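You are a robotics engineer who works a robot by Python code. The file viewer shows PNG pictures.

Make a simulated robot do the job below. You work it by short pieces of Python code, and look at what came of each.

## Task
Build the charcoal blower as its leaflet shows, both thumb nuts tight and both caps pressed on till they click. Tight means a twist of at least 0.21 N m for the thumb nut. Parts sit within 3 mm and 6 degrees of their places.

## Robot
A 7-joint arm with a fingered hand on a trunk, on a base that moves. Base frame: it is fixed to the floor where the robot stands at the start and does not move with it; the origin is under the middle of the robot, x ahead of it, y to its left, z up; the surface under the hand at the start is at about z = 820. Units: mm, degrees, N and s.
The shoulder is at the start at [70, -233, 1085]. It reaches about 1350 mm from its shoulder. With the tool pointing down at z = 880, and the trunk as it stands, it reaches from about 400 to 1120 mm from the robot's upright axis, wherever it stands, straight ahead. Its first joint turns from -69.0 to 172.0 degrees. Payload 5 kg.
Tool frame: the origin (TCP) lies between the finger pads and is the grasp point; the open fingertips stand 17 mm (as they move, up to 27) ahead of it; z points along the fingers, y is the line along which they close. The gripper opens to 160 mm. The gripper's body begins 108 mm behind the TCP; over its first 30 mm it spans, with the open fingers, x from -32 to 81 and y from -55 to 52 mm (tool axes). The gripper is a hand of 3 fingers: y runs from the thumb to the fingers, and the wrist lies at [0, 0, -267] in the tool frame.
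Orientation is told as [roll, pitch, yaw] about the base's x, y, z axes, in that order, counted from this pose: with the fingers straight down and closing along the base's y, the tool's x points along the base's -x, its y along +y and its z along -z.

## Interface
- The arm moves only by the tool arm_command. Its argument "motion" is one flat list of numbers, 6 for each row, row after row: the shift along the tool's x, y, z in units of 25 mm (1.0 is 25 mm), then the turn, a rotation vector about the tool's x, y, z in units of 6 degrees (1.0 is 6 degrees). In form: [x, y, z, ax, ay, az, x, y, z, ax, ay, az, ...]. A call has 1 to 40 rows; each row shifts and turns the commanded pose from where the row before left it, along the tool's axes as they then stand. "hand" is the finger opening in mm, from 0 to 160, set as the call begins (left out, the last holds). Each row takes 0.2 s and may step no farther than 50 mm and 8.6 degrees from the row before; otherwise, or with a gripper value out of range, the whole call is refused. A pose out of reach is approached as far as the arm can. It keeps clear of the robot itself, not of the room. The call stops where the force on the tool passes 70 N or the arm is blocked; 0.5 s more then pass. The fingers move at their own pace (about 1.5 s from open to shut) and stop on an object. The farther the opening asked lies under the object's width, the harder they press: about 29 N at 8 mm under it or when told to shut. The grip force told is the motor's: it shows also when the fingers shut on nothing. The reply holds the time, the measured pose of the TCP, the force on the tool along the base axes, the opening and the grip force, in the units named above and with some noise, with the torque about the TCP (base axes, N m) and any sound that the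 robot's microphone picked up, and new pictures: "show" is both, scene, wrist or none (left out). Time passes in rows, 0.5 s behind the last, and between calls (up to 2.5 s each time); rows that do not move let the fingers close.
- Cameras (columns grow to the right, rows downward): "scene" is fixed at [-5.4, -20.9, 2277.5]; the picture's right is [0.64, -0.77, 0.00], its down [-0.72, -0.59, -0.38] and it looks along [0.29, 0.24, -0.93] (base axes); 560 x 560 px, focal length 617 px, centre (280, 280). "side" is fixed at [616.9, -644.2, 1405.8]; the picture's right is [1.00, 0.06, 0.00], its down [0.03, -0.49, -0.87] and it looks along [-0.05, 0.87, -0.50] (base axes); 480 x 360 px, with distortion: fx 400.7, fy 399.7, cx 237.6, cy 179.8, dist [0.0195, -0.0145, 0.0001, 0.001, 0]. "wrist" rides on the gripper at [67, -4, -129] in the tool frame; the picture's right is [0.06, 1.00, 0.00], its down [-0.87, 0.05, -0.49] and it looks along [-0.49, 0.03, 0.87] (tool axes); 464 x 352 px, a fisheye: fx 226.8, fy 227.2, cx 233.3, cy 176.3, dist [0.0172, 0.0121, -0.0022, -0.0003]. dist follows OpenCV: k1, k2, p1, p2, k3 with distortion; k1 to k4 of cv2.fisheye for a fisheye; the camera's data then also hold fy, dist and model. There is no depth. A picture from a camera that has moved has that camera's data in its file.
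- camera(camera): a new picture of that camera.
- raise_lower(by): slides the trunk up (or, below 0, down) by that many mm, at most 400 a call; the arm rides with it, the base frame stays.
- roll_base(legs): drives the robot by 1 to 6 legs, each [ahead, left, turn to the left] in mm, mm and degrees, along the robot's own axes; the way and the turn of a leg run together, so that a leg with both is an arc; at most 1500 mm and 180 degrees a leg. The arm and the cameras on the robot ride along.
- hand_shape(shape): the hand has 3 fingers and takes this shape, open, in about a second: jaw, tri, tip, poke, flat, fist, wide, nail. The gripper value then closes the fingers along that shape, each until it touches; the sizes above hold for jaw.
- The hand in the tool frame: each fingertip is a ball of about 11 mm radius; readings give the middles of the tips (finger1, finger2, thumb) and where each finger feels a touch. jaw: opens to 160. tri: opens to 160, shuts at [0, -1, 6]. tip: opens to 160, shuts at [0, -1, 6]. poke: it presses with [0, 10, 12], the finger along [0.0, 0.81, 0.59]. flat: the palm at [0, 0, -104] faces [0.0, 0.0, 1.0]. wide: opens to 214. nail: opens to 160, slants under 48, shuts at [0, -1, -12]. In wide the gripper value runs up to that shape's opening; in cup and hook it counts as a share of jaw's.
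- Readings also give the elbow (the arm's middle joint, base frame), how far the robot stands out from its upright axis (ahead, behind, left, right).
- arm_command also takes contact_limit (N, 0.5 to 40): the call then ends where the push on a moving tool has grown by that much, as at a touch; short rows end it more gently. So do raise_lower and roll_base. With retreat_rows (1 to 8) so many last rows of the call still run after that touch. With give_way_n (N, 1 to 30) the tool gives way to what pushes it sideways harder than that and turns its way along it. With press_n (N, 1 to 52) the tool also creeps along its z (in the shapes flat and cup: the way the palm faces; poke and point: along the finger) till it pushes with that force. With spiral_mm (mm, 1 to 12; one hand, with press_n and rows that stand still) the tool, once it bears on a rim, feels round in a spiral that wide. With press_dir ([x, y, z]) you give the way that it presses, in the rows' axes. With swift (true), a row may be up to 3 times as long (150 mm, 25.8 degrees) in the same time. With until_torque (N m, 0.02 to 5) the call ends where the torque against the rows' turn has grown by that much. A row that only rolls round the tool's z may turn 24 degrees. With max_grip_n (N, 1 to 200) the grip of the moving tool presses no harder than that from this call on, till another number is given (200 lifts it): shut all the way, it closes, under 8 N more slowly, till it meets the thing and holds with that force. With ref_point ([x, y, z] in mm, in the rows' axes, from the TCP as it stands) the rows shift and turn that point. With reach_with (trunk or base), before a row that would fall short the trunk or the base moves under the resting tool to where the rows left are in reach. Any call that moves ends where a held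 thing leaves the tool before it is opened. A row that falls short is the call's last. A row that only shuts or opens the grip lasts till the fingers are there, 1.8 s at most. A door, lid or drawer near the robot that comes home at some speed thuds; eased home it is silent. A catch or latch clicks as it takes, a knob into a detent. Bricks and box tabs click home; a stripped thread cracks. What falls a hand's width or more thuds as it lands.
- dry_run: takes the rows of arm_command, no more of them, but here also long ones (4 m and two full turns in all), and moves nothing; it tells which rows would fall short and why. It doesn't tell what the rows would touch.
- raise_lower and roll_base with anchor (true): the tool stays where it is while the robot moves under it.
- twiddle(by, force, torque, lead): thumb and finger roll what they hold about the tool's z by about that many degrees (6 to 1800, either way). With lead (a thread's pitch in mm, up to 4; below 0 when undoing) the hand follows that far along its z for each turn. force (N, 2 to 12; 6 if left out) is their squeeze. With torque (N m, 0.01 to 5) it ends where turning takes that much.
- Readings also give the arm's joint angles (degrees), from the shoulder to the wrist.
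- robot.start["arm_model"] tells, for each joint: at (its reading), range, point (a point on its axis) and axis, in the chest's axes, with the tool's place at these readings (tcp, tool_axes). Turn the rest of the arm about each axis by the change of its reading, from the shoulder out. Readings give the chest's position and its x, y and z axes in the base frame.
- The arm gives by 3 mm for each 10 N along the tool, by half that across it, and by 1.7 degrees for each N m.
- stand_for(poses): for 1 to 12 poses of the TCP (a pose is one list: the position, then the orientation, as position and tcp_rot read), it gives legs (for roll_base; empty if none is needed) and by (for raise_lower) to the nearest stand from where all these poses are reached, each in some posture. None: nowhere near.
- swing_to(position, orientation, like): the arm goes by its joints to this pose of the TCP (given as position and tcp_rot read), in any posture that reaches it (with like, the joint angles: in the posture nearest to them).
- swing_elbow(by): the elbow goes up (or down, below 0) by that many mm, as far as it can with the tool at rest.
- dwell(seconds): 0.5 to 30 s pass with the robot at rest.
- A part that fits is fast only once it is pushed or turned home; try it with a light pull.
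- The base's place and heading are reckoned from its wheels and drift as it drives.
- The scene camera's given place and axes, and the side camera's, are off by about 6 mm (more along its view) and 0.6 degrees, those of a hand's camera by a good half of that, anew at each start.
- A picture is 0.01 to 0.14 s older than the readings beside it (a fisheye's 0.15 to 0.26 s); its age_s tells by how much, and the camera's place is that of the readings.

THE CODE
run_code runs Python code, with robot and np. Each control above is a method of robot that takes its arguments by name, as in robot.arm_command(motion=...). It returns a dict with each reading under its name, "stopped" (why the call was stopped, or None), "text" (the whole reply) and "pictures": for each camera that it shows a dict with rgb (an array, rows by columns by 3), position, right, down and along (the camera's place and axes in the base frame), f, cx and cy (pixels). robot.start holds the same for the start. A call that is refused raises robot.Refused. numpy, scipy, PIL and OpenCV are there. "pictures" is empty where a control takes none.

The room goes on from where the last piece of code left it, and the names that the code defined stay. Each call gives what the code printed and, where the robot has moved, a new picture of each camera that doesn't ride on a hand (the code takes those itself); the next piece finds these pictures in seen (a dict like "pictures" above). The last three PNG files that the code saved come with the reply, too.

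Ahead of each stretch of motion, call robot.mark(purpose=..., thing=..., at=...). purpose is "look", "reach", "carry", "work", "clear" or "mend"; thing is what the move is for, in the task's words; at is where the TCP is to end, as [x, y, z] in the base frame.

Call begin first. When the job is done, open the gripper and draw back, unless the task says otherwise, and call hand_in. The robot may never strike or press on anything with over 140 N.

Request:
begin()

```text
The code runs in /workdir/runs/start0.
t: 0.0
position: [692.3, 44.3, 1128.2]
tcp_rot: [0.0, 0.1, 0.0]
contact_force: [-0.6, -1.0, -1.1]
torque: [-0.03, 0.04, 0.02]
grip_width: 160.0
grasp_force: 0.0
shape: jaw
fingertips: [[14.3, 89.6, 7.4], [-15.5, 90.0, 7.0], [0.3, -91.8, 5.4]]
joint angles: [135.6, 13.7, -106.2, 93.9, -83.7, 43.5, 76.2]
elbow: [466.2, -329.3, 1475.6]
trunk travel left (down, up): [-475.0, 465.0]
robot x, y, heading: [-0.6, -1.5, 0.1]
stands out: [754.0, 280.0, 280.0, 417.0]
chest position: [5.7, -3.1, 1085.4]
chest axes: [[1.0, 0.0, -0.0042], [0.0, 1.0, 0.002], [0.0042, -0.002, 1.0]]
at 0 s; pictures: scene, side
```

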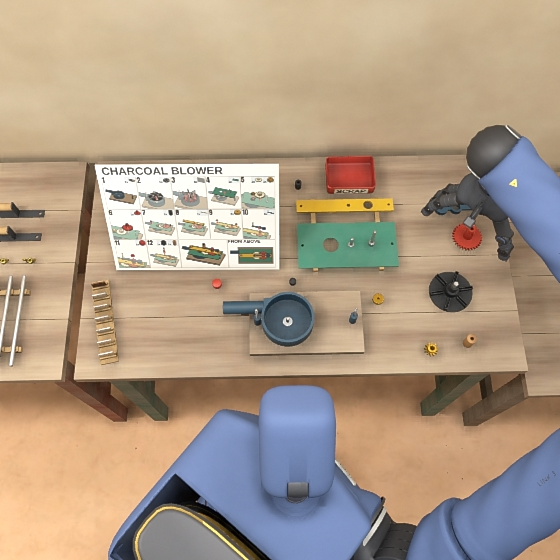

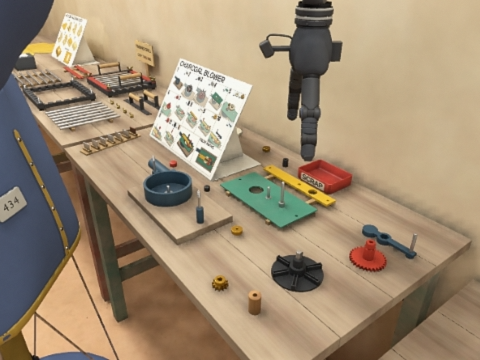

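```python
import numpy as np, cv2
from PIL import Image
print(robot.start.keys())
for k,v in robot.start.items():
    if k not in('pictures','text'): print(k, v)
P=robot.start['pictures']
for k,v in P.items():
    print(k,{a:(b if a!='rgb' else b.shape) for a,b in v.items()})
sc=P['scene']['rgb']
def zoom(img,box,s,name):
    x0,y0,x1,y1=box
    im=Image.fromarray(np.asarray(img,dtype=np.uint8)[y0:y1,x0:x1]).resize((int((x1-x0)*s),int((y1-y0)*s)),Image.LANCZOS)
    im.save(name)
zoom(sc,(90,155,290,280),6,'a.png')
zoom(sc,(200,140,520,380),4,'b.png')
w=robot.camera(camera='wrist')
print(w['text'])
Image.fromarray(w['pictures']['wrist']['rgb']).resize((928,704),Image.LANCZOS).save('c.png')
```

```text
dict_keys(['stopped', 'text', 't', 'position', 'tcp_rot', 'contact_force', 'torque', 'grip_width', 'grasp_force', 'shape', 'fingertips', 'joint angles', 'elbow', 'trunk travel left (down, up)', 'robot x, y, heading', 'stands out', 'chest position', 'chest axes', 'pictures', 'arm_model'])
stopped None
t 0.0
position [692.3, 44.3, 1128.2]
tcp_rot [0.0, 0.1, 0.0]
contact_force [-0.6, -1.0, -1.1]
torque [-0.03, 0.04, 0.02]
grip_width 160.0
grasp_force 0.0
shape jaw
fingertips [[14.3, 89.6, 7.4], [-15.5, 90.0, 7.0], [0.3, -91.8, 5.4]]
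joint angles [135.6, 13.7, -106.2, 93.9, -83.7, 43.5, 76.2]
elbow [466.2, -329.3, 1475.6]
trunk travel left (down, up) [-475.0, 465.0]
robot x, y, heading [-0.6, -1.5, 0.1]
stands out [754.0, 280.0, 280.0, 417.0]
chest position [5.7, -3.1, 1085.4]
chest axes [[1.0, 0.0, -0.0042], [0.0, 1.0, 0.002], [0.0042, -0.002, 1.0]]
arm_model {'at': [135.63, 13.73, -106.22, 93.92, -83.69, 43.48, 76.15], 'range': [[-66.0, 170.0], [-23.0, 147.0], [-147.0, 147.0], [2.0, 144.0], [-84.0, 84.0], [-115.0, 115.0], [-172.0, 172.0]], 'point': [[65.4, -143.1, 1.1], [65.4, -231.0, 1.3], [179.4, -270.7, 118.8], [458.8, -328.3, 391.9], [617.6, 66.7, 383.9], [681.0, 51.0, 316.0], [681.4, 50.8, 261.0]], 'axis': [[0.0, -1.0, 0.002], [0.7177, -0.0014, -0.6963], [0.6764, -0.2359, 0.6977], [-0.643, 0.2729, 0.7156], [0.6994, -0.1716, 0.6938], [0.2396, 0.9709, -0.0014], [0.0074, -0.0033, -1.0]], 'slides': [False, False, False, False, False, False, False], 'tcp': [683.0, 50.1, 49.3], 'tool_axes': [[-1.0, 0.0002, -0.0074], [0.0003, 1.0, -0.0033], [0.0074, -0.0033, -1.0]]}
scene {'position': array([  -5.4,  -20.9, 2277.5]), 'right': array([ 0.6352, -0.7724,  0.    ]), 'down': array([-0.7152, -0.5881, -0.3776]), 'along': array([ 0.2917,  0.2399, -0.926 ]), 'f': 616.7, 'cx': 280.0, 'cy': 280.0, 'age_s': 0.043, 'rgb': (560, 560, 3)}
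wrist {'position': array([ 626.3,   42.3, 1255.3]), 'right': array([-0.061 ,  0.9982,  0.001 ]), 'down': array([0.8699, 0.0527, 0.4905]), 'along': array([ 0.4895,  0.0308, -0.8714]), 'f': 226.8, 'cx': 233.3, 'cy': 176.3, 'fy': 227.2, 'dist': array([ 0.0172,  0.0121, -0.0022, -0.0003]), 'model': 'fisheye', 'age_s': 0.244, 'rgb': (352, 464, 3)}
side {'position': array([ 616.9, -644.2, 1405.8]), 'right': array([0.9981, 0.0623, 0.    ]), 'down': array([ 0.0309, -0.495 , -0.8684]), 'along': array([-0.0541,  0.8667, -0.4959]), 'f': 400.7, 'cx': 237.6, 'cy': 179.8, 'fy': 399.7, 'dist': array([ 0.0195, -0.0145,  0.0001,  0.001 ,  0.    ]), 'model': 'radial', 'age_s': 0.049, 'rgb': (360, 480, 3)}
taken
at 0 s; pictures: a.png, b.png, c.png
```

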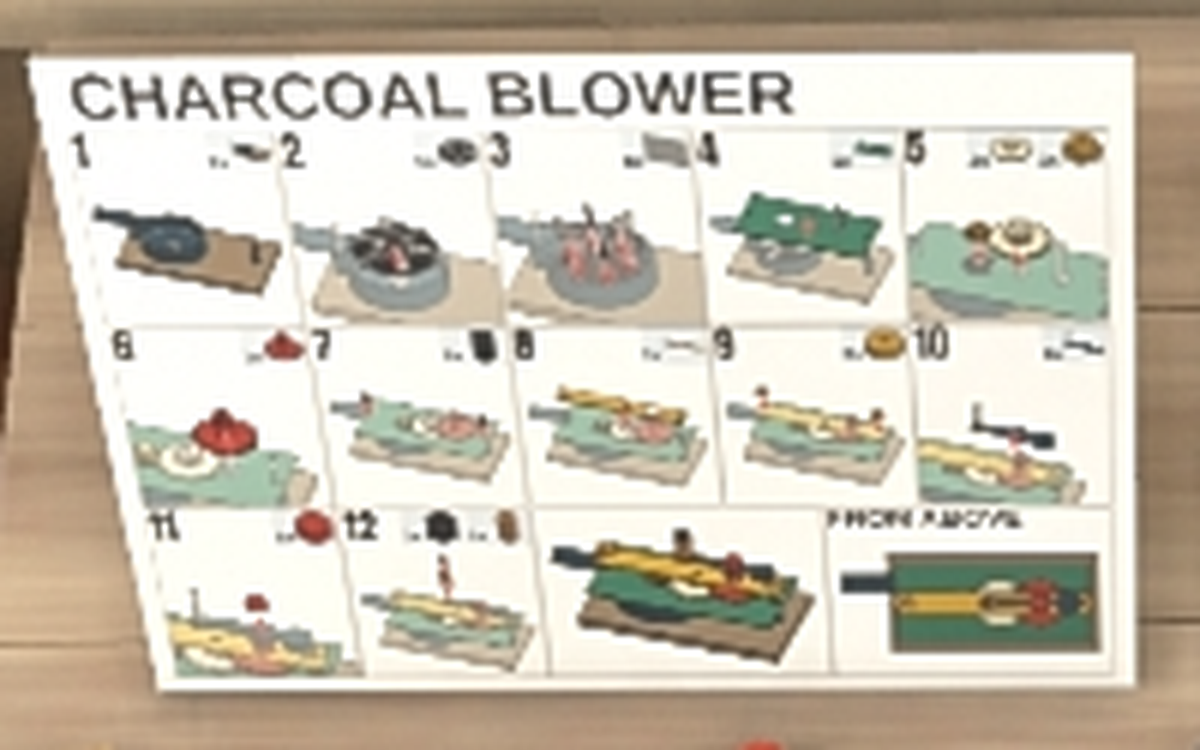

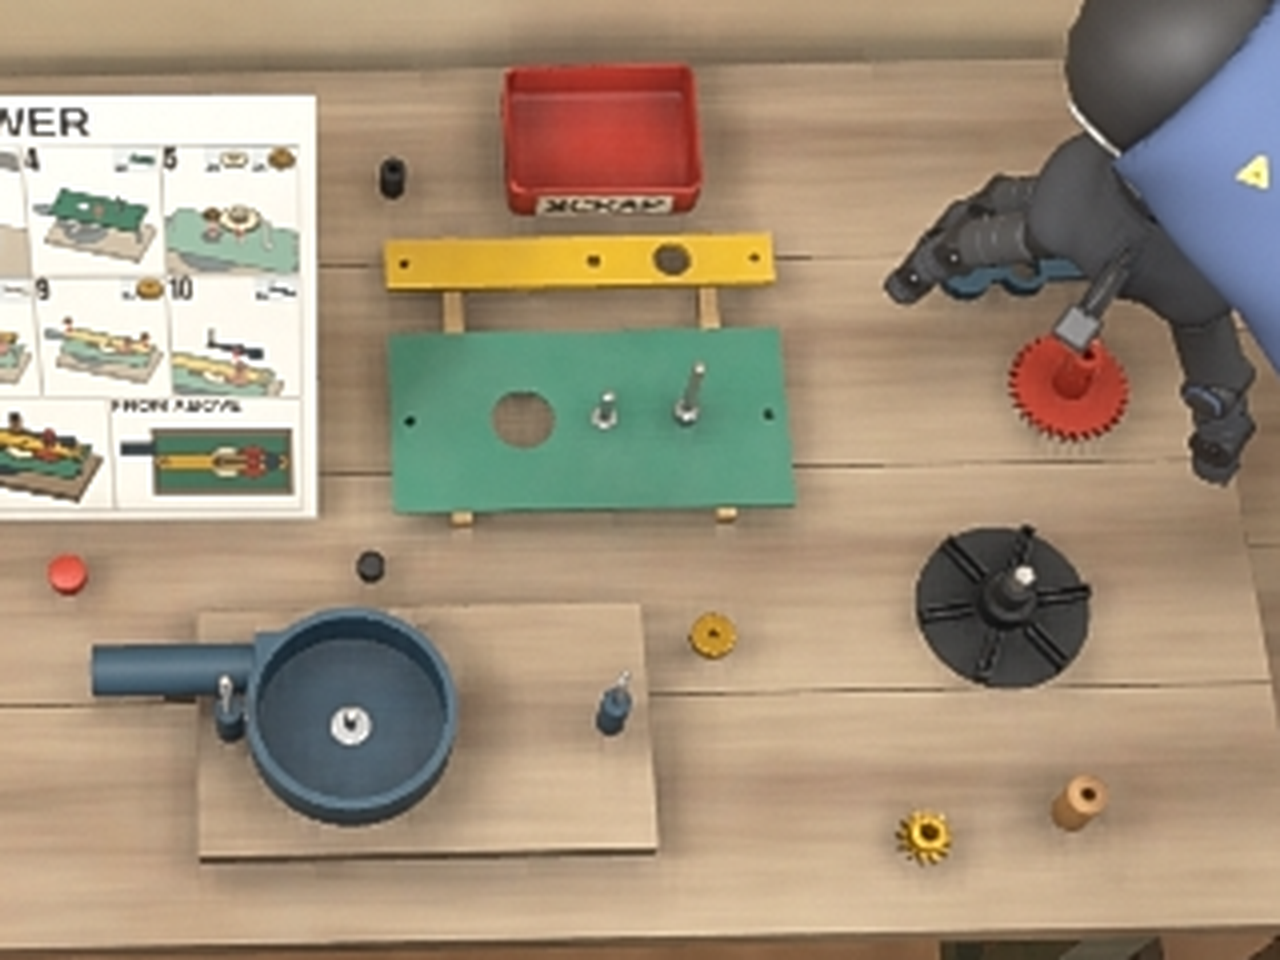

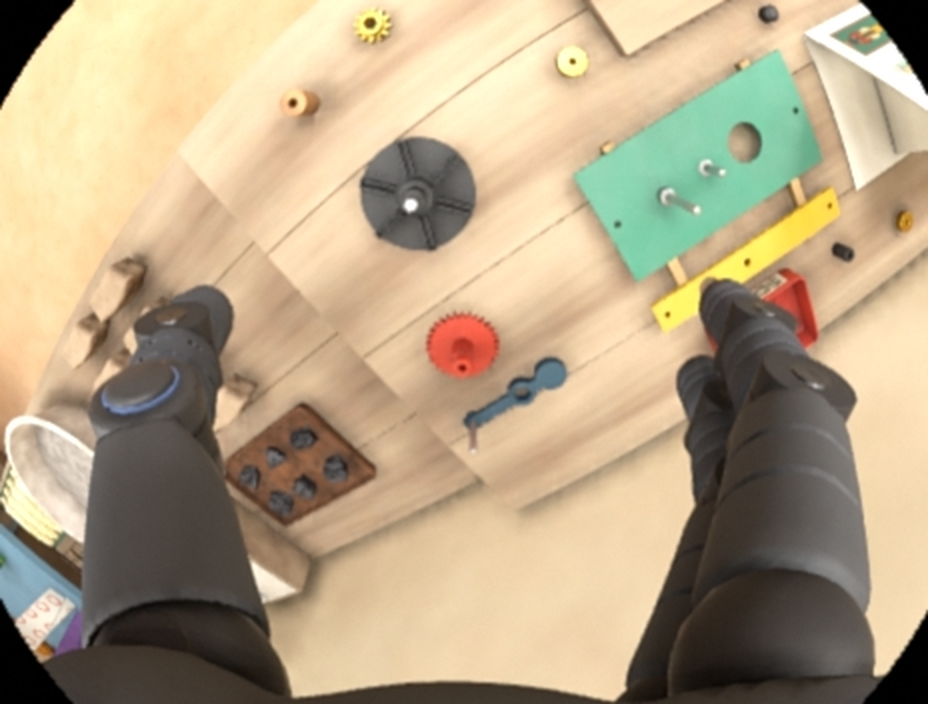

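```python
def avg(cam,n=8):
    L=[robot.camera(camera=cam)['pictures'][cam] for i in range(n)]
    d=dict(L[-1]); d['rgb']=np.mean([l['rgb'].astype(float) for l in L],0)
    return d
S0=avg('scene',12); D0=avg('side',12); W0=avg('wrist',8)
def zoom(img,box,s,name=None,interp=cv2.INTER_CUBIC):
    x0,y0,x1,y1=box
    im=cv2.resize(np.asarray(img,dtype=np.float32)[y0:y1,x0:x1],None,fx=s,fy=s,interpolation=interp)
    im=np.clip(im,0,255).astype(np.uint8)
    if name: Image.fromarray(im).save(name)
    return im
zoom(D0['rgb'],(60,40,280,240),5,'a.png')
zoom(D0['rgb'],(190,130,450,330),5,'b.png')
zoom(S0['rgb'],(70,260,250,380),7,'c.png')
```

```text
at 0 s; pictures: a.png, b.png, c.png
```

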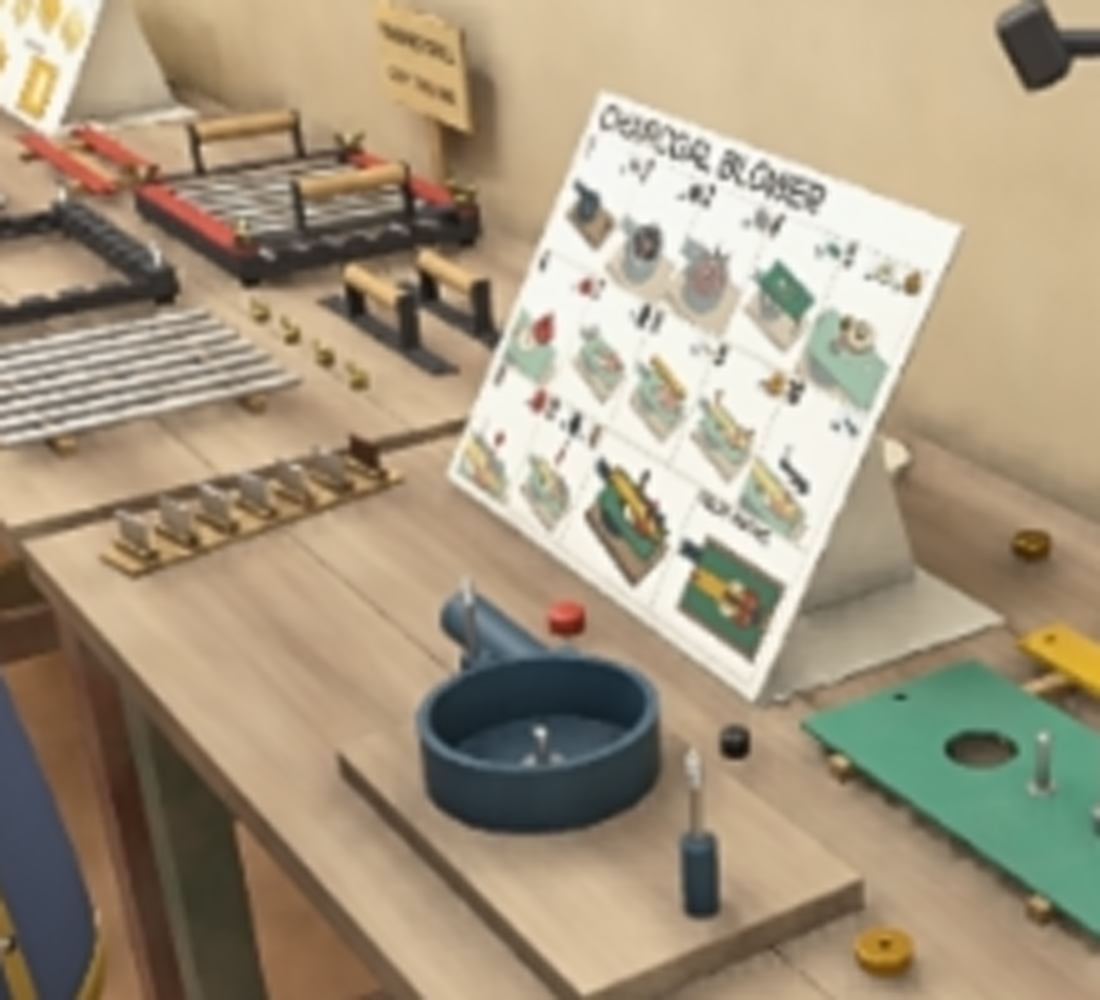

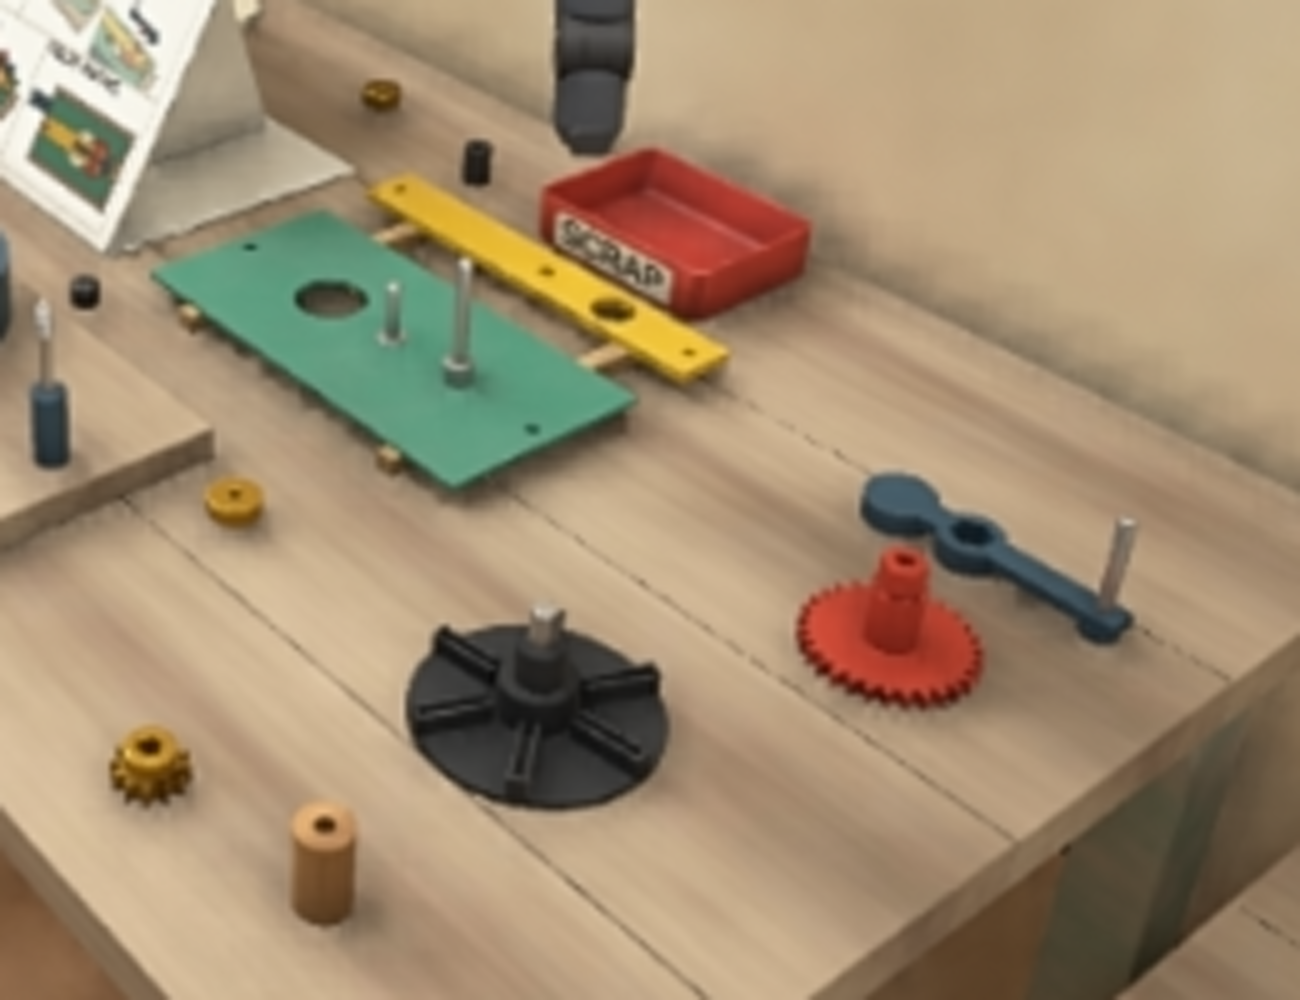

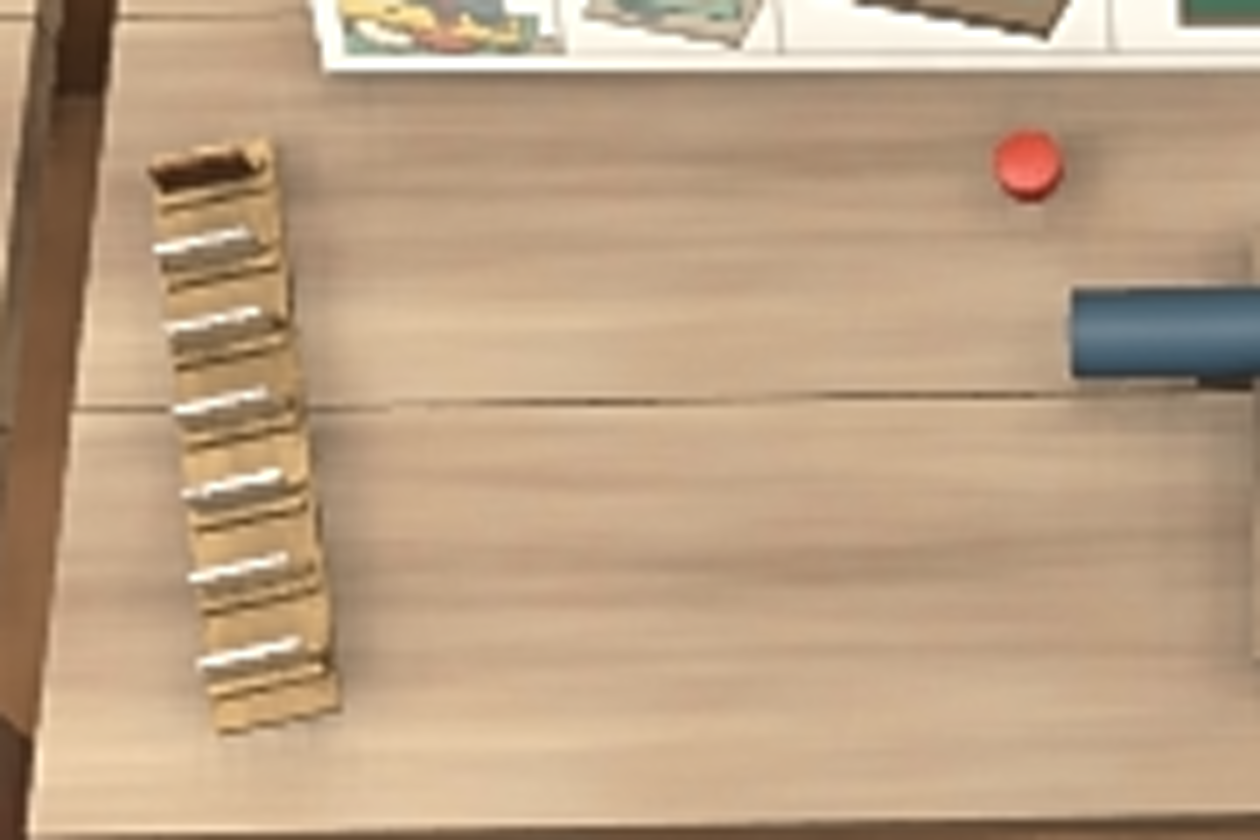

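```python
lib=r'''
import numpy as np, cv2, pickle
from PIL import Image, ImageDraw
from scipy.spatial.transform import Rotation as Rot, Slerp
from scipy.optimize import least_squares
np.set_printoptions(precision=2,suppress=True,linewidth=160)
R0=np.diag([-1.,1,-1])
def rpy2R(r): return Rot.from_euler('xyz',r,degrees=True).as_matrix()@R0
def R2rpy(R): return Rot.from_matrix(R@R0).as_euler('xyz',degrees=True)
def camR(c):
    M=np.array([c['right'],c['down'],c['along']],float).T
    U,_,Vt=np.linalg.svd(M); return U@Vt
def proj(c,X):
    X=np.atleast_2d(np.asarray(X,float)); Y=(X-np.array(c['position']))@camR(c)
    f=c['f']; fy=c.get('fy',f); m=c.get('model')
    if m=='fisheye':
        r=np.hypot(Y[:,0],Y[:,1]); th=np.arctan2(r,Y[:,2]); k=c['dist']
        td=th*(1+k[0]*th**2+k[1]*th**4+k[2]*th**6+k[3]*th**8); s=td/np.maximum(r,1e-9)
        x,y=Y[:,0]*s,Y[:,1]*s
    else:
        x,y=Y[:,0]/Y[:,2],Y[:,1]/Y[:,2]
        if m=='radial':
            k1,k2,p1,p2,k3=c['dist']; r2=x*x+y*y; g=1+k1*r2+k2*r2**2+k3*r2**3
            x,y=x*g+2*p1*x*y+p2*(r2+2*x*x), y*g+p1*(r2+2*y*y)+2*p2*x*y
    return np.stack([c['cx']+f*x,c['cy']+fy*y],1)
def ray(c,px):
    px=np.atleast_2d(np.asarray(px,float)); f=c['f']; fy=c.get('fy',f); m=c.get('model')
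    x=(px[:,0]-c['cx'])/f; y=(px[:,1]-c['cy'])/fy
    if m=='fisheye':
        td=np.hypot(x,y); th=td.copy(); k=c['dist']
        for i in range(12): th=td/(1+k[0]*th**2+k[1]*th**4+k[2]*th**6+k[3]*th**8)
        s=np.sin(th)/np.maximum(td,1e-9); d=np.stack([x*s,y*s,np.cos(th)],1)
    else:
        if m=='radial':
            k1,k2,p1,p2,k3=c['dist']; x0,y0=x.copy(),y.copy()
            for i in range(8):
                r2=x*x+y*y; g=1+k1*r2+k2*r2**2+k3*r2**3
                x,y=(x0-2*p1*x*y-p2*(r2+2*x*x))/g,(y0-p1*(r2+2*y*y)-2*p2*x*y)/g
        d=np.stack([x,y,np.ones_like(x)],1); d/=np.linalg.norm(d,axis=1)[:,None]
    return d@camR(c).T
def onz(c,px,z):
    d=ray(c,px); p=np.array(c['position']); t=(z-p[2])/d[:,2]; return (p+d*t[:,None]).squeeze()
def tri(obs):
    A=np.zeros((3,3)); b=np.zeros(3)
    for c,px in obs:
        d=ray(c,px)[0]; M=np.eye(3)-np.outer(d,d); A+=M; b+=M@np.array(c['position'])
    X=np.linalg.solve(A,b)
    return X,[np.round(proj(c,X)[0]-px,1) for c,px in obs]
def zoom(img,box,s,name=None,grid=0,gamma=1.0):
    x0,y0,x1,y1=[int(b) for b in box]
    a=np.asarray(img,dtype=np.float32)
    M=np.array([[1/s,0,x0+0.5/s-0.5],[0,1/s,y0+0.5/s-0.5]])
    im=cv2.warpAffine(a,M,(int((x1-x0)*s),int((y1-y0)*s)),flags=cv2.INTER_CUBIC|cv2.WARP_INVERSE_MAP)
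    im=(255*(np.clip(im,0,255)/255)**gamma).astype(np.uint8)
    if name: Image.fromarray(im).save(name)
    return im
def unz(p,box,s): return np.array([box[0]+(p[0]+.5)/s-.5,box[1]+(p[1]+.5)/s-.5])
'''
open('lib.py','w').write(lib); exec(lib)
print(w.keys())
U=np.array([0.6352,-0.7724,0]); V=np.array([0.7724,0.6352,0])
def uv(X): X=np.asarray(X); return np.array([X@U,X@V,X[...,2]]).T
sb=(200,140,520,380); db=(190,130,450,330); da=(60,40,280,240)
pts={
'rotor_top':[(S0,unz((1024,574),sb,4)),(D0,unz((546,610),db,5)),(W0,unz((410,205),(0,0),2))],
'redgear_top':[(D0,unz((904,559),db,5)),(W0,unz((462,368),(0,0),2))],
'pinion_top':[(S0,unz((929,832),sb,4)),(D0,unz((150,745),db,5)),(W0,unz((370,23),(0,0),2))],
'handle_top':[(S0,unz((1088,794),sb,4)),(D0,unz((324,824),db,5)),(W0,unz((292,102),(0,0),2))],
'nut1':[(S0,unz((714,633),sb,4)),(D0,unz((234,495),db,5)),(W0,unz((572,61),(0,0),2))],
'deck_hR':[(S0,unz((768,414),sb,4)),(D0,unz((532,429),db,5)),(W0,unz((617,224),(0,0),2))],
'deck_hL':[(S0,unz((409,421),sb,4)),(D0,unz((249,246),db,5)),(W0,unz((795,110),(0,0),2))],
'deck_big':[(S0,unz((523,419),sb,4)),(D0,unz((331,299),db,5)),(W0,unz((744,142),(0,0),2))],
'deck_pin1':[(S0,unz((608,397),sb,4)),(D0,unz((393,285),db,5)),(W0,unz((722,173),(0,0),2))],
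'deck_pin2':[(S0,unz((699,368),sb,4)),(D0,unz((465,261),db,5)),(W0,unz((697,210),(0,0),2))],
'br_hL':[(S0,unz((404,264),sb,4)),(D0,unz((400,189),db,5)),(W0,unz((829,205),(0,0),2))],
'br_hR':[(S0,unz((754,258),sb,4)),(D0,unz((688,352),db,5)),(W0,unz((667,314),(0,0),2))],
'br_hM':[(S0,unz((594,261),sb,4)),(D0,unz((546,271),db,5)),(W0,unz((747,262),(0,0),2))],
'spacer1':[(S0,unz((392,166),sb,4)),(D0,unz((478,146),db,5)),(W0,unz((848,254),(0,0),2))],
'nut2':[(D0,unz((381,89),db,5)),(W0,unz((907,221),(0,0),2))],
'blackcap':[(S0,unz((370,564),sb,4)),(D0,unz((85,284),db,5)),(W0,unz((770,13),(0,0),2))],
'crank_pin':[(D0,unz((1126,523),db,5)),(W0,unz((474,449),(0,0),2))],
'crank_hub':[(D0,unz((970,532),db,5)),(W0,unz((521,393),(0,0),2))],
'postR':[(S0,unz((627,676),sb,4)),(D0,unz((692,750),da,5))],
'postL':[(S0,unz((225,680),sb,4)),(D0,unz((466,580),da,5))],
'axle':[(S0,unz((351,714),sb,4)),(D0,unz((540,730),da,5))],
'redcap':[(S0,unz((68,572),sb,4)),(D0,unz((566,611),da,5))],
}
for k,o in pts.items():
    X,e=tri(o); print(k,X,uv(X),e)
cb=(70,260,250,380)
for p in [(200,165),(203,240),(250,655)]: print(onz(S0,unz(p,cb,7),850),uv(onz(S0,unz(p,cb,7),850)))
for p in [(96,165),(279,164),(279,269),(116,270)]: print(uv(onz(S0,p,820)))
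for p in [(76,381),(527,372),(470,155),(85,163)]: print('table',uv(onz(S0,p,820)))
```

```text
dict_keys(['stopped', 'text', 'taken', 'pictures'])
rotor_top [702.2    1.44 873.01] [444.92 543.3  873.01] [array([0.6, 1.4]), array([ 0.2, -0.6]), array([1.5, 0.8])]
redgear_top [859.11  51.7  867.24] [505.78 696.42 867.24] [array([ 0.9, -0.5]), array([-0.1, -1.1])]
pinion_top [543.03 -45.57 835.51] [380.13 390.49 835.51] [array([0.3, 1.5]), array([-0.1, -1.1]), array([0.6, 1.5])]
handle_top [ 613.94 -106.56  859.09] [472.28 406.52 859.09] [array([0.7, 1.8]), array([-0.1, -1.3]), array([1.3, 1.4])]
nut1 [566.01 132.14 828.98] [257.46 521.12 828.98] [array([-0.4,  1.4]), array([ 0.2, -1. ]), array([-0.2,  1.5])]
deck_hR [712.95 195.45 828.42] [301.9  674.83 828.42] [array([-0.4,  0.8]), array([ 0.5, -0.4]), array([-0.1,  0.4])]
deck_hL [559.51 372.98 831.24] [ 67.32 669.08 831.24] [array([-0.8,  0.6]), array([ 0.3, -1.2]), array([-1.6,  0.4])]
deck_big [608.29 317.08 829.6 ] [141.48 671.25 829.6 ] [array([-0.8,  0.6]), array([ 0.2, -0.9]), array([-1.3,  0.6])]
deck_pin1 [642.04 277.63 862.48] [193.38 672.26 862.48] [array([-0.7,  0.2]), array([ 0.4, -0.7]), array([-1.3, -0.1])]
deck_pin2 [676.27 237.61 901.17] [246.04 673.28 901.17] [array([-0.7,  0.2]), array([ 0.3, -0.6]), array([-1.1,  0.1])]
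br_hL [647.95 448.19 832.58] [ 65.39 785.16 832.58] [array([-0.8,  0.2]), array([ 0.3, -1.2]), array([-1.9, -0.3])]
br_hR [801.06 270.41 830.76] [299.97 790.51 830.76] [array([-0.4,  0.2]), array([ 0.9, -0.6]), array([-0.5, -0.8])]
br_hM [730.89 352.21 831.67] [192.21 788.26 831.67] [array([-0.8,  0. ]), array([ 0.5, -0.9]), array([-1.4, -0.5])]
spacer1 [697.78 498.73 838.31] [ 58.01 855.76 838.31] [array([-0.8,  0.6]), array([ 0.5, -1.2]), array([-1.5, -0.1])]
nut2 [636.17 655.3  798.89] [-102.06  907.62  798.89] [array([-0., -0.]), array([-0.,  0.])]
blackcap [467.48 329.88 827.1 ] [ 42.14 570.62 827.1 ] [array([-0.5,  0.6]), array([-0.1, -1.1]), array([-1.3,  1. ])]
crank_pin [954.95  70.08 877.96] [552.46 782.12 877.96] [array([ 1.1, -0.7]), array([-0.1, -1.2])]
crank_hub [910.33 121.21 830.76] [484.62 780.13 830.76] [array([ 0.9, -0.5]), array([-0.1, -1. ])]
postR [476.6  146.15 924.78] [189.85 460.96 924.78] [array([-0.2,  0.6]), array([ 0.5, -0.3])]
postL [326.28 325.37 920.59] [-44.06 458.7  920.59] [array([-0.2,  1.1]), array([ 0.9, -0.4])]
axle [373.61 268.24 860.13] [ 30.13 458.96 860.13] [array([-0.2,  0.8]), array([ 0.6, -0.3])]
redcap [342.6  474.04 825.52] [-148.53  565.74  825.52] [array([-0.2,  0.7]), array([ 0.5, -0.2])]
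[149.56 693.92 850.  ] [-440.99  556.3   850.  ]
[130.16 672.47 850.  ] [-436.74  527.69  850.  ]
[ 34.16 551.04 850.  ] [-403.92  376.4   850.  ]
[-495.6  920.1  820. ]
[  9.95 923.32 820.  ]
[ 10.13 607.53 820.  ]
[-408.69  604.75  820.  ]
table [-475.41  316.02  820.  ]
table [607.   337.91 820.  ]
table [541.38 952.6  820.  ]
table [-526.77  926.57  820.  ]
at 0 s; pictures: none, as the robot has not moved
```

```python
lib2=r'''
U=np.array([0.6352,-0.7724,0]); V=np.array([0.7724,0.6352,0]); U/=np.linalg.norm(U); V/=np.linalg.norm(V); Z=np.array([0,0,1.])
YV=np.degrees(np.arctan2(V[1],V[0]))
def uv(X): X=np.asarray(X,float); return np.array([X@U,X@V,X[...,2]]).T
def B(u,v,z): return u*U+v*V+z*Z
def Ryaw(y): return rpy2R([0,0,y])
def rows_from(p0,Ra,poses):
    out=[]; p=np.array(p0,float); R=Ra
    for q,Q in poses:
        d=R.T@(np.array(q)-p)/25; w=np.degrees(Rot.from_matrix(R.T@Q).as_rotvec())/6
        out+=list(d)+list(w); p=np.array(q,float); R=Q
    return [float(x) for x in out]
def plan(p0,Ra,wps,vmax=40,wmax=7.5,blend=40,ease=True,vend=None):
    """wps: list of (pos,R). Rounded polyline, eased; returns list of poses (one per row)"""
    P=[np.array(p0,float)]+[np.array(w[0],float) for w in wps]; Rs=[Ra]+[w[1] for w in wps]
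    cost=[]
    for i in range(len(P)-1):
        a=np.degrees(Rot.from_matrix(Rs[i].T@Rs[i+1]).magnitude())
        cost.append(max(np.linalg.norm(P[i+1]-P[i])/vmax,a/wmax,1e-6))
    T=np.concatenate([[0],np.cumsum(cost)]); sl=Slerp(T,Rot.from_matrix(np.array(Rs))); P=np.array(P)
    def lin(t): t=np.clip(t,0,T[-1]); return np.array([np.interp(t,T,P[:,j]) for j in range(3)])
    def pos(t):
        for i in range(1,len(T)-1):
            l0=np.linalg.norm(P[i]-P[i-1]); l1=np.linalg.norm(P[i+1]-P[i])
            h0=cost[i-1]*min(0.5,blend/max(l0,1e-6)); h1=cost[i]*min(0.5,blend/max(l1,1e-6))
            if T[i]-h0<t<T[i]+h1:
                s=(t-(T[i]-h0))/(h0+h1); s=(t-(T[i]-h0))/h0*0.5 if t<T[i] else 0.5+(t-T[i])/h1*0.5
                return (1-s)**2*lin(T[i]-h0)+2*s*(1-s)*P[i]+s*s*lin(T[i]+h1)
        return lin(t)
    n=max(1,int(np.ceil(T[-1])))
    while True:
        w=np.ones(n)
        if ease and n>=3:
            w=np.minimum(1,np.minimum((np.arange(n)+1)/2.2,(n-np.arange(n))/2.8))
        if w.sum()>=T[-1]-1e-9: break
        n+=1
    ts=np.minimum(np.cumsum(w)/w.sum()*T[-1],T[-1])
    return [(pos(t),sl(t).as_matrix()) for t in ts]
'''
open('lib2.py','w').write(lib2); exec(lib2)
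st=robot.start
CP=np.array(st['position']); CR=rpy2R([0,0,0])
def dry(wps,p=None,R=None):
    ps=plan(CP if p is None else p,CR if R is None else R,wps,vmax=90,wmax=20,ease=False)
    r=robot.dry_run(motion=rows_from(CP,CR,ps)); print(len(ps),r['text']); return r
r=dry([(B(445,543,860),Ryaw(0))]); print(r.keys())
dry([(B(30,459,1000),Ryaw(40)),(B(30,459,880),Ryaw(40))])
for y in (-39,141):
    dry([(B(30,459,1000),Ryaw(y/2)),(B(-405,376,1000),Ryaw(y)),(B(-405,376,850),Ryaw(y)),(B(-435,530,850),Ryaw(y))])
for y in (-50,40,130):
    dry([(B(30,800,1150),Ryaw(y/2)),(B(-70,870,1100),Ryaw(y)),(B(-70,870,840),Ryaw(y)),(B(-300,870,840),Ryaw(y))])
```

```text
4 every row is in reach
fingertips at the last pose, as now bent (base frame): [[686.0, 93.0, 854.0], [716.0, 93.0, 854.0], [701.0, -89.0, 856.0]]
dict_keys(['stopped', 'text', 'every row is in reach', 'fingertips at the last pose, as now bent (base frame)', 'pictures'])
6 every row is in reach
fingertips at the last pose, as now bent (base frame): [[303.0, 330.0, 874.0], [326.0, 349.0, 874.0], [432.0, 200.0, 876.0]]
13 would fall short: row 7, 8, 9, 10, 11, 12, 13 (row 7: the arm would meet the robot's body; short by 67.0 mm and 3.0 degrees; no clear posture reaches the last pose from here; it does with the base 0.0 mm ahead and 300.0 to the left and the trunk moved by -300.0; with reach_with the robot looks for a place from which the rows are in reach)
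fingertips at the last pose, as now bent (base frame): [[177.0, 754.0, 843.0], [201.0, 736.0, 843.0], [74.0, 604.0, 845.0]]
13 would fall short: row 7, 8, 9, 10, 11, 12, 13 (row 7: the arm would meet the robot's body; short by 89.0 mm and 14.0 degrees; no clear posture reaches the last pose from here; it does with the base -318.0 mm ahead and 318.0 to the left; with reach_with the robot looks for a place from which the rows are in reach)
fingertips at the last pose, as now bent (base frame): [[87.0, 595.0, 843.0], [64.0, 614.0, 843.0], [190.0, 746.0, 845.0]]
12 would fall short: row 4, 5, 6, 7, 8, 9, 10, 11, 12 (row 4: the arm would meet the robot's body; short by 56.0 mm and 3.0 degrees; no clear posture reaches the last pose from here; it does with the base 0.0 mm ahead and 450.0 to the left; with reach_with the robot looks for a place from which the rows are in reach)
fingertips at the last pose, as now bent (base frame): [[540.0, 856.0, 834.0], [559.0, 833.0, 834.0], [410.0, 728.0, 836.0]]
12 would fall short: row 4, 5, 6, 7, 8, 9, 10, 11, 12 (row 4: the arm would meet the robot's body; short by 56.0 mm and 2.0 degrees; no clear posture reaches the last pose from here; it does with the base 0.0 mm ahead and 450.0 to the left; with reach_with the robot looks for a place from which the rows are in reach)
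fingertips at the last pose, as now bent (base frame): [[411.0, 846.0, 834.0], [434.0, 865.0, 834.0], [540.0, 716.0, 836.0]]
14 would fall short: row 4, 5, 6, 7, 8, 9, 10, 11, 12, 13, 14 (row 4: the arm would meet the robot's body; short by 66.0 mm and 9.0 degrees; no clear posture reaches the last pose from here; it does with the base 0.0 mm ahead and 450.0 to the left; with reach_with the robot looks for a place from which the rows are in reach)
fingertips at the last pose, as now bent (base frame): [[421.0, 718.0, 833.0], [402.0, 741.0, 833.0], [551.0, 846.0, 835.0]]
at 0 s; pictures: scene, side
```

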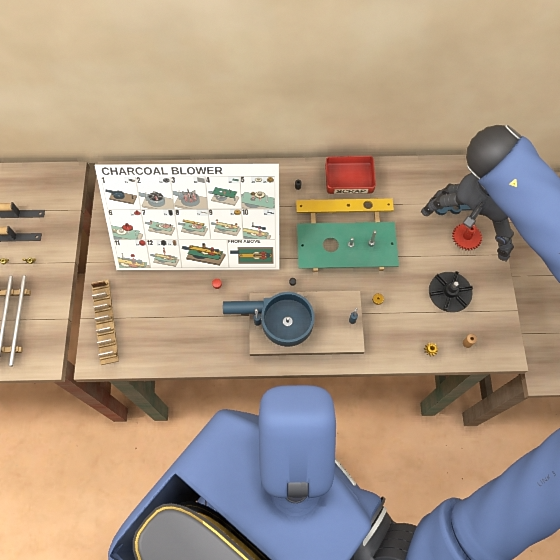

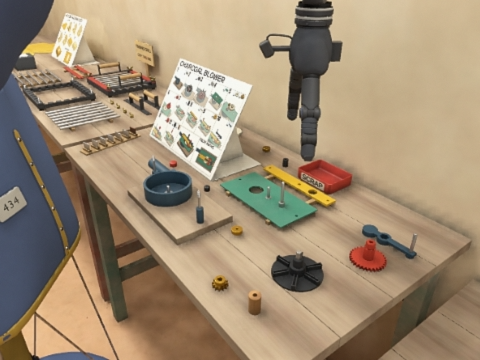

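```python
def pose(u,v,z,y): return [float(x) for x in B(u,v,z)]+[0.,0.,float(y)]
allp=[pose(445,543,860,20),pose(30,459,880,40),pose(30,459,1000,40),pose(-405,376,850,141),pose(-435,530,850,141),pose(-70,870,830,130),pose(-70,870,1120,130),pose(-250,880,830,130),pose(500,780,830,20),pose(472,406,850,20),pose(190,461,950,40)]
for sub in (allp,allp[:5],allp[1:5],allp[1:8],[allp[1],allp[2],pose(-405,376,850,-39),pose(-435,530,850,-39)]):
    r=robot.stand_for(poses=sub); print(r['text'])
```

```text
legs: [[-75.0, 225.0, 0.0], [0.0, 0.0, 15.0]]
by: 0.0
legs: [[-75.0, 75.0, 0.0], [0.0, 0.0, 30.0]]
by: 0.0
legs: [[-75.0, 75.0, 0.0], [0.0, 0.0, 30.0]]
by: 0.0
legs: [[-75.0, 225.0, 0.0], [0.0, 0.0, 15.0]]
by: 0.0
legs: [[-75.0, 75.0, 0.0], [0.0, 0.0, 30.0]]
by: 100.0
at 0 s; pictures: scene, side
```

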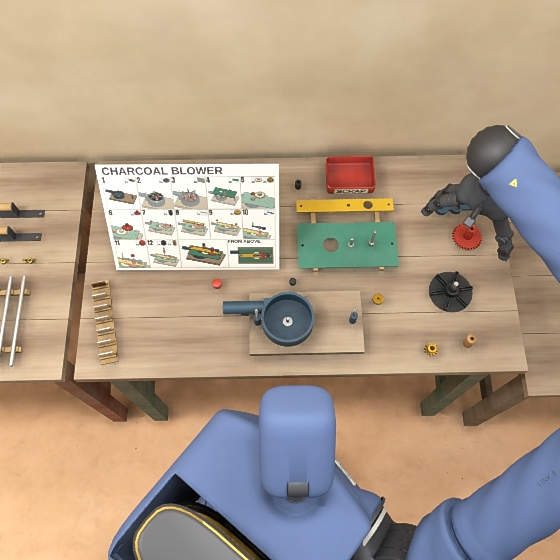

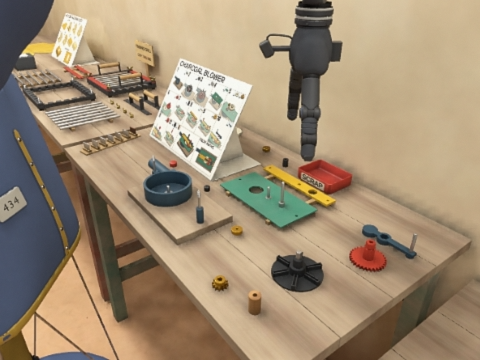

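```python
def tour(stand,wps):
    u0,v0,h=stand; o=B(u0,v0,0); Rh=Rot.from_euler('z',h,degrees=True).as_matrix()
    w2=[(Rh.T@(B(u,v,z)-o),Ryaw(y-h)) for u,v,z,y in wps]
    ps=plan(CP,CR,w2,vmax=110,wmax=25,ease=False,blend=1)
    try: r=robot.dry_run(motion=rows_from(CP,CR,ps))
    except Exception as e: return 'ref '+str(e)[:80]
    t=r['text'].split('\n')[0]
    return 'ok' if 'every row' in t else f'{len(ps)}:'+t[17:130]
T1=[(445,543,950,20),(445,543,860,20),(30,459,1000,40),(30,459,870,40),(30,459,960,40),(-405,376,960,141),(-405,376,850,141),(-435,530,850,141),(-435,530,960,141),(30,459,960,100),(30,459,870,160)]
T2=[(445,543,950,20),(30,459,1000,40),(30,459,870,-20),(30,459,960,-20),(-405,376,960,-39),(-405,376,850,-39),(-435,530,850,-39),(-435,530,960,-39),(30,459,960,-39),(30,459,870,-80)]
T3=[(500,780,950,20),(500,780,830,20),(180,670,1000,40),(60,850,1150,130),(-70,870,1150,130),(-70,870,830,130),(-330,880,830,130),(-330,880,1150,130),(60,850,1150,130),(380,390,830,40)]
for stand in [(-200,0,20),(-200,0,35),(-200,-70,20),(-200,-70,35),(-280,-70,20),(-280,-70,35),(-130,-70,40),(-200,-70,50),(-200,-140,35)]:
    print(stand); 
    for T in (T1,T2,T3): print('    ',tour(stand,T))
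```

```text
(-200, 0, 20)
     ok
     26: row 14, 15, 16, 17, 18, 19, 20, 21, 22, 23, 25, 26 (row 14: joint 5, 7 at its end (1 is at the shoulder); short 
     32: row 20, 21, 22, 23, 24, 25 (row 20: joint 2, 5 at its end (1 is at the shoulder); short by 38.0 mm and 0.0 degre
(-200, 0, 35)
     28: row 6, 7, 8 (row 6: joint 3, 5 at its end (1 is at the shoulder); short by 58.0 mm and 1.0 degrees; another post
     27: row 6, 7, 8, 15, 16, 17, 18, 19, 20, 21, 22, 23, 24, 25, 26, 27 (row 6: joint 3, 5 at its end (1 is at the shoul
     34: row 33, 34 (row 33: joint 3, 5 at its end (1 is at the shoulder); short by 20.0 mm and 3.0 degrees; another post
(-200, -70, 20)
     ok
     25: row 15, 16, 17, 18, 25 (row 15: joint 5, 7 at its end (1 is at the shoulder); short by 103.0 mm and 4.0 degrees;
     33: row 14, 15, 16, 20, 21, 22, 23, 24, 25, 26, 27 (row 14: joint 3, 5 at its end (1 is at the shoulder); short by 5
(-200, -70, 35)
     ok
     27: row 16, 17, 18, 19, 20, 21, 22, 23, 24, 26, 27 (row 16: joint 5, 7 at its end (1 is at the shoulder); short by 8
     34: row 24, 25, 26, 34 (row 24: the arm would meet the robot's body; short by 71.0 mm and 0.0 degrees; another postu
(-280, -70, 20)
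     ok
     26: row 16, 17, 18, 19, 26 (row 16: joint 5, 7 at its end (1 is at the shoulder); short by 84.0 mm and 4.0 degrees; 
     33: row 6, 7, 14, 15, 16, 21, 22, 23, 24, 25, 26, 27, 28 (row 6: joint 3, 5 at its end (1 is at the shoulder); short
(-280, -70, 35)
     28: row 6, 7, 8 (row 6: joint 3, 5 at its end (1 is at the shoulder); short by 20.0 mm and 0.0 degrees; another post
     28: row 6, 7, 8, 17, 18, 19, 20, 21, 22, 23, 24, 28 (row 6: joint 3, 5 at its end (1 is at the shoulder); short by 7
     35: row 25, 26, 27, 29, 34, 35 (row 25: joint 3 at its end (1 is at the shoulder); short by 30.0 mm and 0.0 degrees;
(-130, -70, 40)
     27: row 6, 7 (row 6: joint 3, 5 at its end (1 is at the shoulder); short by 60.0 mm and 2.0 degrees; another posture
     27: row 6, 7, 15, 16, 17, 18, 19, 20, 21, 22, 23, 24, 25, 26, 27 (row 6: joint 3, 5 at its end (1 is at the shoulder
     34: row 24, 25, 26, 34 (row 24: joint 2, 3 at its end (1 is at the shoulder); short by 97.0 mm and 1.0 degrees; anot
(-200, -70, 50)
     29: row 5, 6, 7, 8, 9, 10, 11, 12 (row 5: joint 3, 5 at its end (1 is at the shoulder); short by 6.0 mm and 0.0 degr
     29: row 6, 7, 8, 9, 10, 11, 17, 18, 19, 20, 21, 22, 23, 24, 25, 26, 27, 28, 29 (row 6: joint 3, 5 at its end (1 is a
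     36: row 6, 7, 8, 9, 10, 11, 12, 13, 33, 34, 35, 36 (row 6: joint 3, 5 at its end (1 is at the shoulder); short by 10
(-200, -140, 35)
     ok
     27: row 16, 17, 18, 19, 20, 27 (row 16: joint 5, 7 at its end (1 is at the shoulder); short by 5.0 mm and 0.0 degree
     34: row 15, 16, 17, 18, 22, 23, 24, 25, 26, 27, 28, 29 (row 15: joint 3, 5 at its end (1 is at the shoulder); short
at 0 s; pictures: scene, side
```

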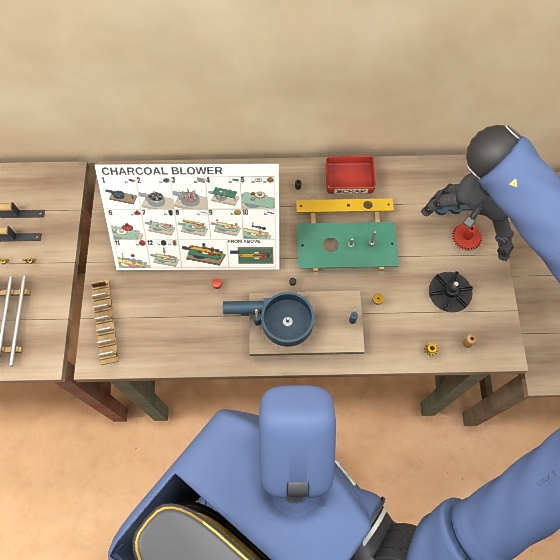

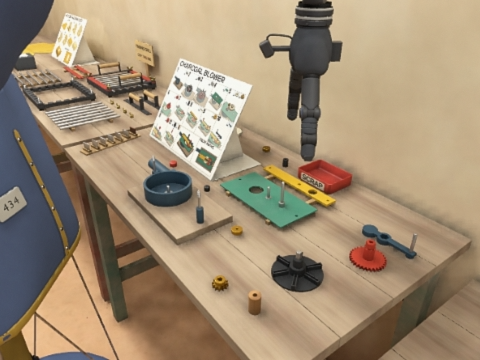

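```python
lb=(90,155,290,280)
for k,a,b in [('TR',(1133,55),(962,228)),('TL',(28,56),(602,92)),('BR',(1135,686),(755,700)),('BL',(158,691),(447,475))]:
    X,e=tri([(S0,unz(a,lb,6)),(D0,unz(b,da,5))]); print(k,uv(X),e)
for k,p,z in [('cream',(895,455),830),('nut2',(1031,540),828),('standbase',(1003,622),822),('standbase2',(912,570),822),('sb3',(775,697),822)]:
    print(k,uv(onz(D0,unz(p,da,5),z)))
def tour(stand,wps):
    u0,v0,h,dz=stand; o=B(u0,v0,dz); Rh=Rot.from_euler('z',h,degrees=True).as_matrix()
    w2=[(Rh.T@(B(u,v,z)-o),Ryaw(y-h)) for u,v,z,y in wps]
    ps=plan(CP,CR,w2,vmax=110,wmax=25,ease=False,blend=1)
    try: r=robot.dry_run(motion=rows_from(CP,CR,ps))
    except Exception as e: return 'ref '+str(e)[:80]
    t=r['text'].split('\n')[0]
    return 'ok' if 'every row' in t else f'{len(ps)}:'+t[17:130]
for dz in (150,300,420):
  for stand in [(-200,0,20),(-200,0,35),(-200,-70,20),(-200,-70,35),(-280,-50,25)]:
    print(stand,dz); 
    for T in (T1,T2,T3): print('    ',tour(stand+(dz,),T))
```

```text
TR [   8.4   756.08 1077.2 ] [array([-0.3,  0.7]), array([ 0.5, -0.3])]
TL [-411.23  756.35 1075.37] [array([-0.3,  0.9]), array([ 0.5, -0.3])]
BR [  9.1  606.6  819.36] [array([-0.2,  0.5]), array([ 0.4, -0.2])]
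BL [-409.74  604.68  818.  ] [array([-0.1,  0.6]), array([ 0.4, -0.2])]
cream [-223.21  876.07  830.  ]
nut2 [-53.18 866.36 828.  ]
standbase [ 21.01 783.   822.  ]
standbase2 [-72.97 780.95 822.  ]
sb3 [ 17.33 613.99 822.  ]
(-200, 0, 20) 150
     ok
     26: row 15, 16, 17, 18, 19, 20, 21, 22, 23, 25, 26 (row 15: joint 5, 7 at its end (1 is at the shoulder); short by 1
     33: row 21, 22, 23, 24 (row 21: joint 2, 5 at its end (1 is at the shoulder); short by 39.0 mm and 0.0 degrees; anot
(-200, 0, 35) 150
     28: row 27 (row 27: joint 3, 4 at its end (1 is at the shoulder); short by 37.0 mm and 24.0 degrees; another posture
     28: row 13, 15, 16, 17, 18, 19, 20, 21, 22, 23, 24, 25, 26, 27, 28 (row 13: joint 3, 4 at its end (1 is at the shoul
     34: row 34 (row 34: joint 3, 5 at its end (1 is at the shoulder); short by 36.0 mm and 5.0 degrees; another posture 
(-200, -70, 20) 150
     ok
     26: row 15, 16, 17, 18, 19, 26 (row 15: joint 5, 7 at its end (1 is at the shoulder); short by 29.0 mm and 2.0 degre
     33: row 20, 21, 22, 23, 24, 25 (row 20: joint 2 at its end (1 is at the shoulder); short by 74.0 mm and 0.0 degrees;
(-200, -70, 35) 150
     ok
     28: row 16, 17, 18, 19, 20, 21, 22, 23, 24, 25, 27, 28 (row 16: joint 5, 7 at its end (1 is at the shoulder); short 
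     ok
(-280, -50, 25) 150
     ok
     27: row 16, 17, 18, 19, 20, 21, 22, 27 (row 16: joint 5, 7 at its end (1 is at the shoulder); short by 32.0 mm and 2
     ok
(-200, 0, 20) 300
     ok
     27: row 16, 17, 18, 19, 20, 21, 22, 23, 24, 26, 27 (row 16: joint 5, 7 at its end (1 is at the shoulder); short by 8
     34: row 21, 22, 23, 24 (row 21: joint 2 at its end (1 is at the shoulder); short by 7.0 mm and 0.0 degrees; another 
(-200, 0, 35) 300
     ok
     28: row 16, 17, 18, 19, 20, 21, 22, 23, 24, 25, 26, 27, 28 (row 16: joint 5, 7 at its end (1 is at the shoulder); sh
     ok
(-200, -70, 20) 300
     ok
     27: row 17, 18, 19, 27 (row 17: joint 5, 7 at its end (1 is at the shoulder); short by 109.0 mm and 5.0 degrees; ano
     34: row 20, 21, 22, 23, 24, 25, 26 (row 20: joint 2 at its end (1 is at the shoulder); short by 13.0 mm and 0.0 degr
(-200, -70, 35) 300
     ok
     28: row 17, 18, 19, 20, 21, 22, 23, 24, 25, 27, 28 (row 17: joint 5, 7 at its end (1 is at the shoulder); short by 6
     ok
(-280, -50, 25) 300
     ok
     28: row 17, 18, 19, 20, 21, 28 (row 17: joint 5, 7 at its end (1 is at the shoulder); short by 20.0 mm and 1.0 degre
     ok
(-200, 0, 20) 420
     ok
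     28: row 17, 18, 19, 20, 28 (row 17: joint 5, 7 at its end (1 is at the shoulder); short by 37.0 mm and 2.0 degrees; 
     35: row 22, 23, 24, 25 (row 22: joint 2 at its end (1 is at the shoulder); short by 69.0 mm and 0.0 degrees; another
(-200, 0, 35) 420
     ok
     29: row 18, 19, 20, 21, 22, 23, 24, 25, 26, 29 (row 18: joint 5, 7 at its end (1 is at the shoulder); short by 97.0 
     ok
(-200, -70, 20) 420
     ok
     28: row 18, 19, 28 (row 18: joint 5, 7 at its end (1 is at the shoulder); short by 48.0 mm and 3.0 degrees; another 
     35: row 21, 22, 23, 24, 25, 26, 27 (row 21: joint 2, 3 at its end (1 is at the shoulder); short by 85.0 mm and 0.0 d
(-200, -70, 35) 420
     ok
     29: row 18, 19, 20, 21, 29 (row 18: joint 5, 7 at its end (1 is at the shoulder); short by 23.0 mm and 1.0 degrees; 
     ok
(-280, -50, 25) 420
     ok
     29: row 19, 20, 21, 29 (row 19: joint 5, 7 at its end (1 is at the shoulder); short by 82.0 mm and 4.0 degrees; anot
     36: row 23, 24 (row 23: joint 2, 3 at its end (1 is at the shoulder); short by 7.0 mm and 0.0 degrees; another postu
at 0 s; pictures: scene, side
```

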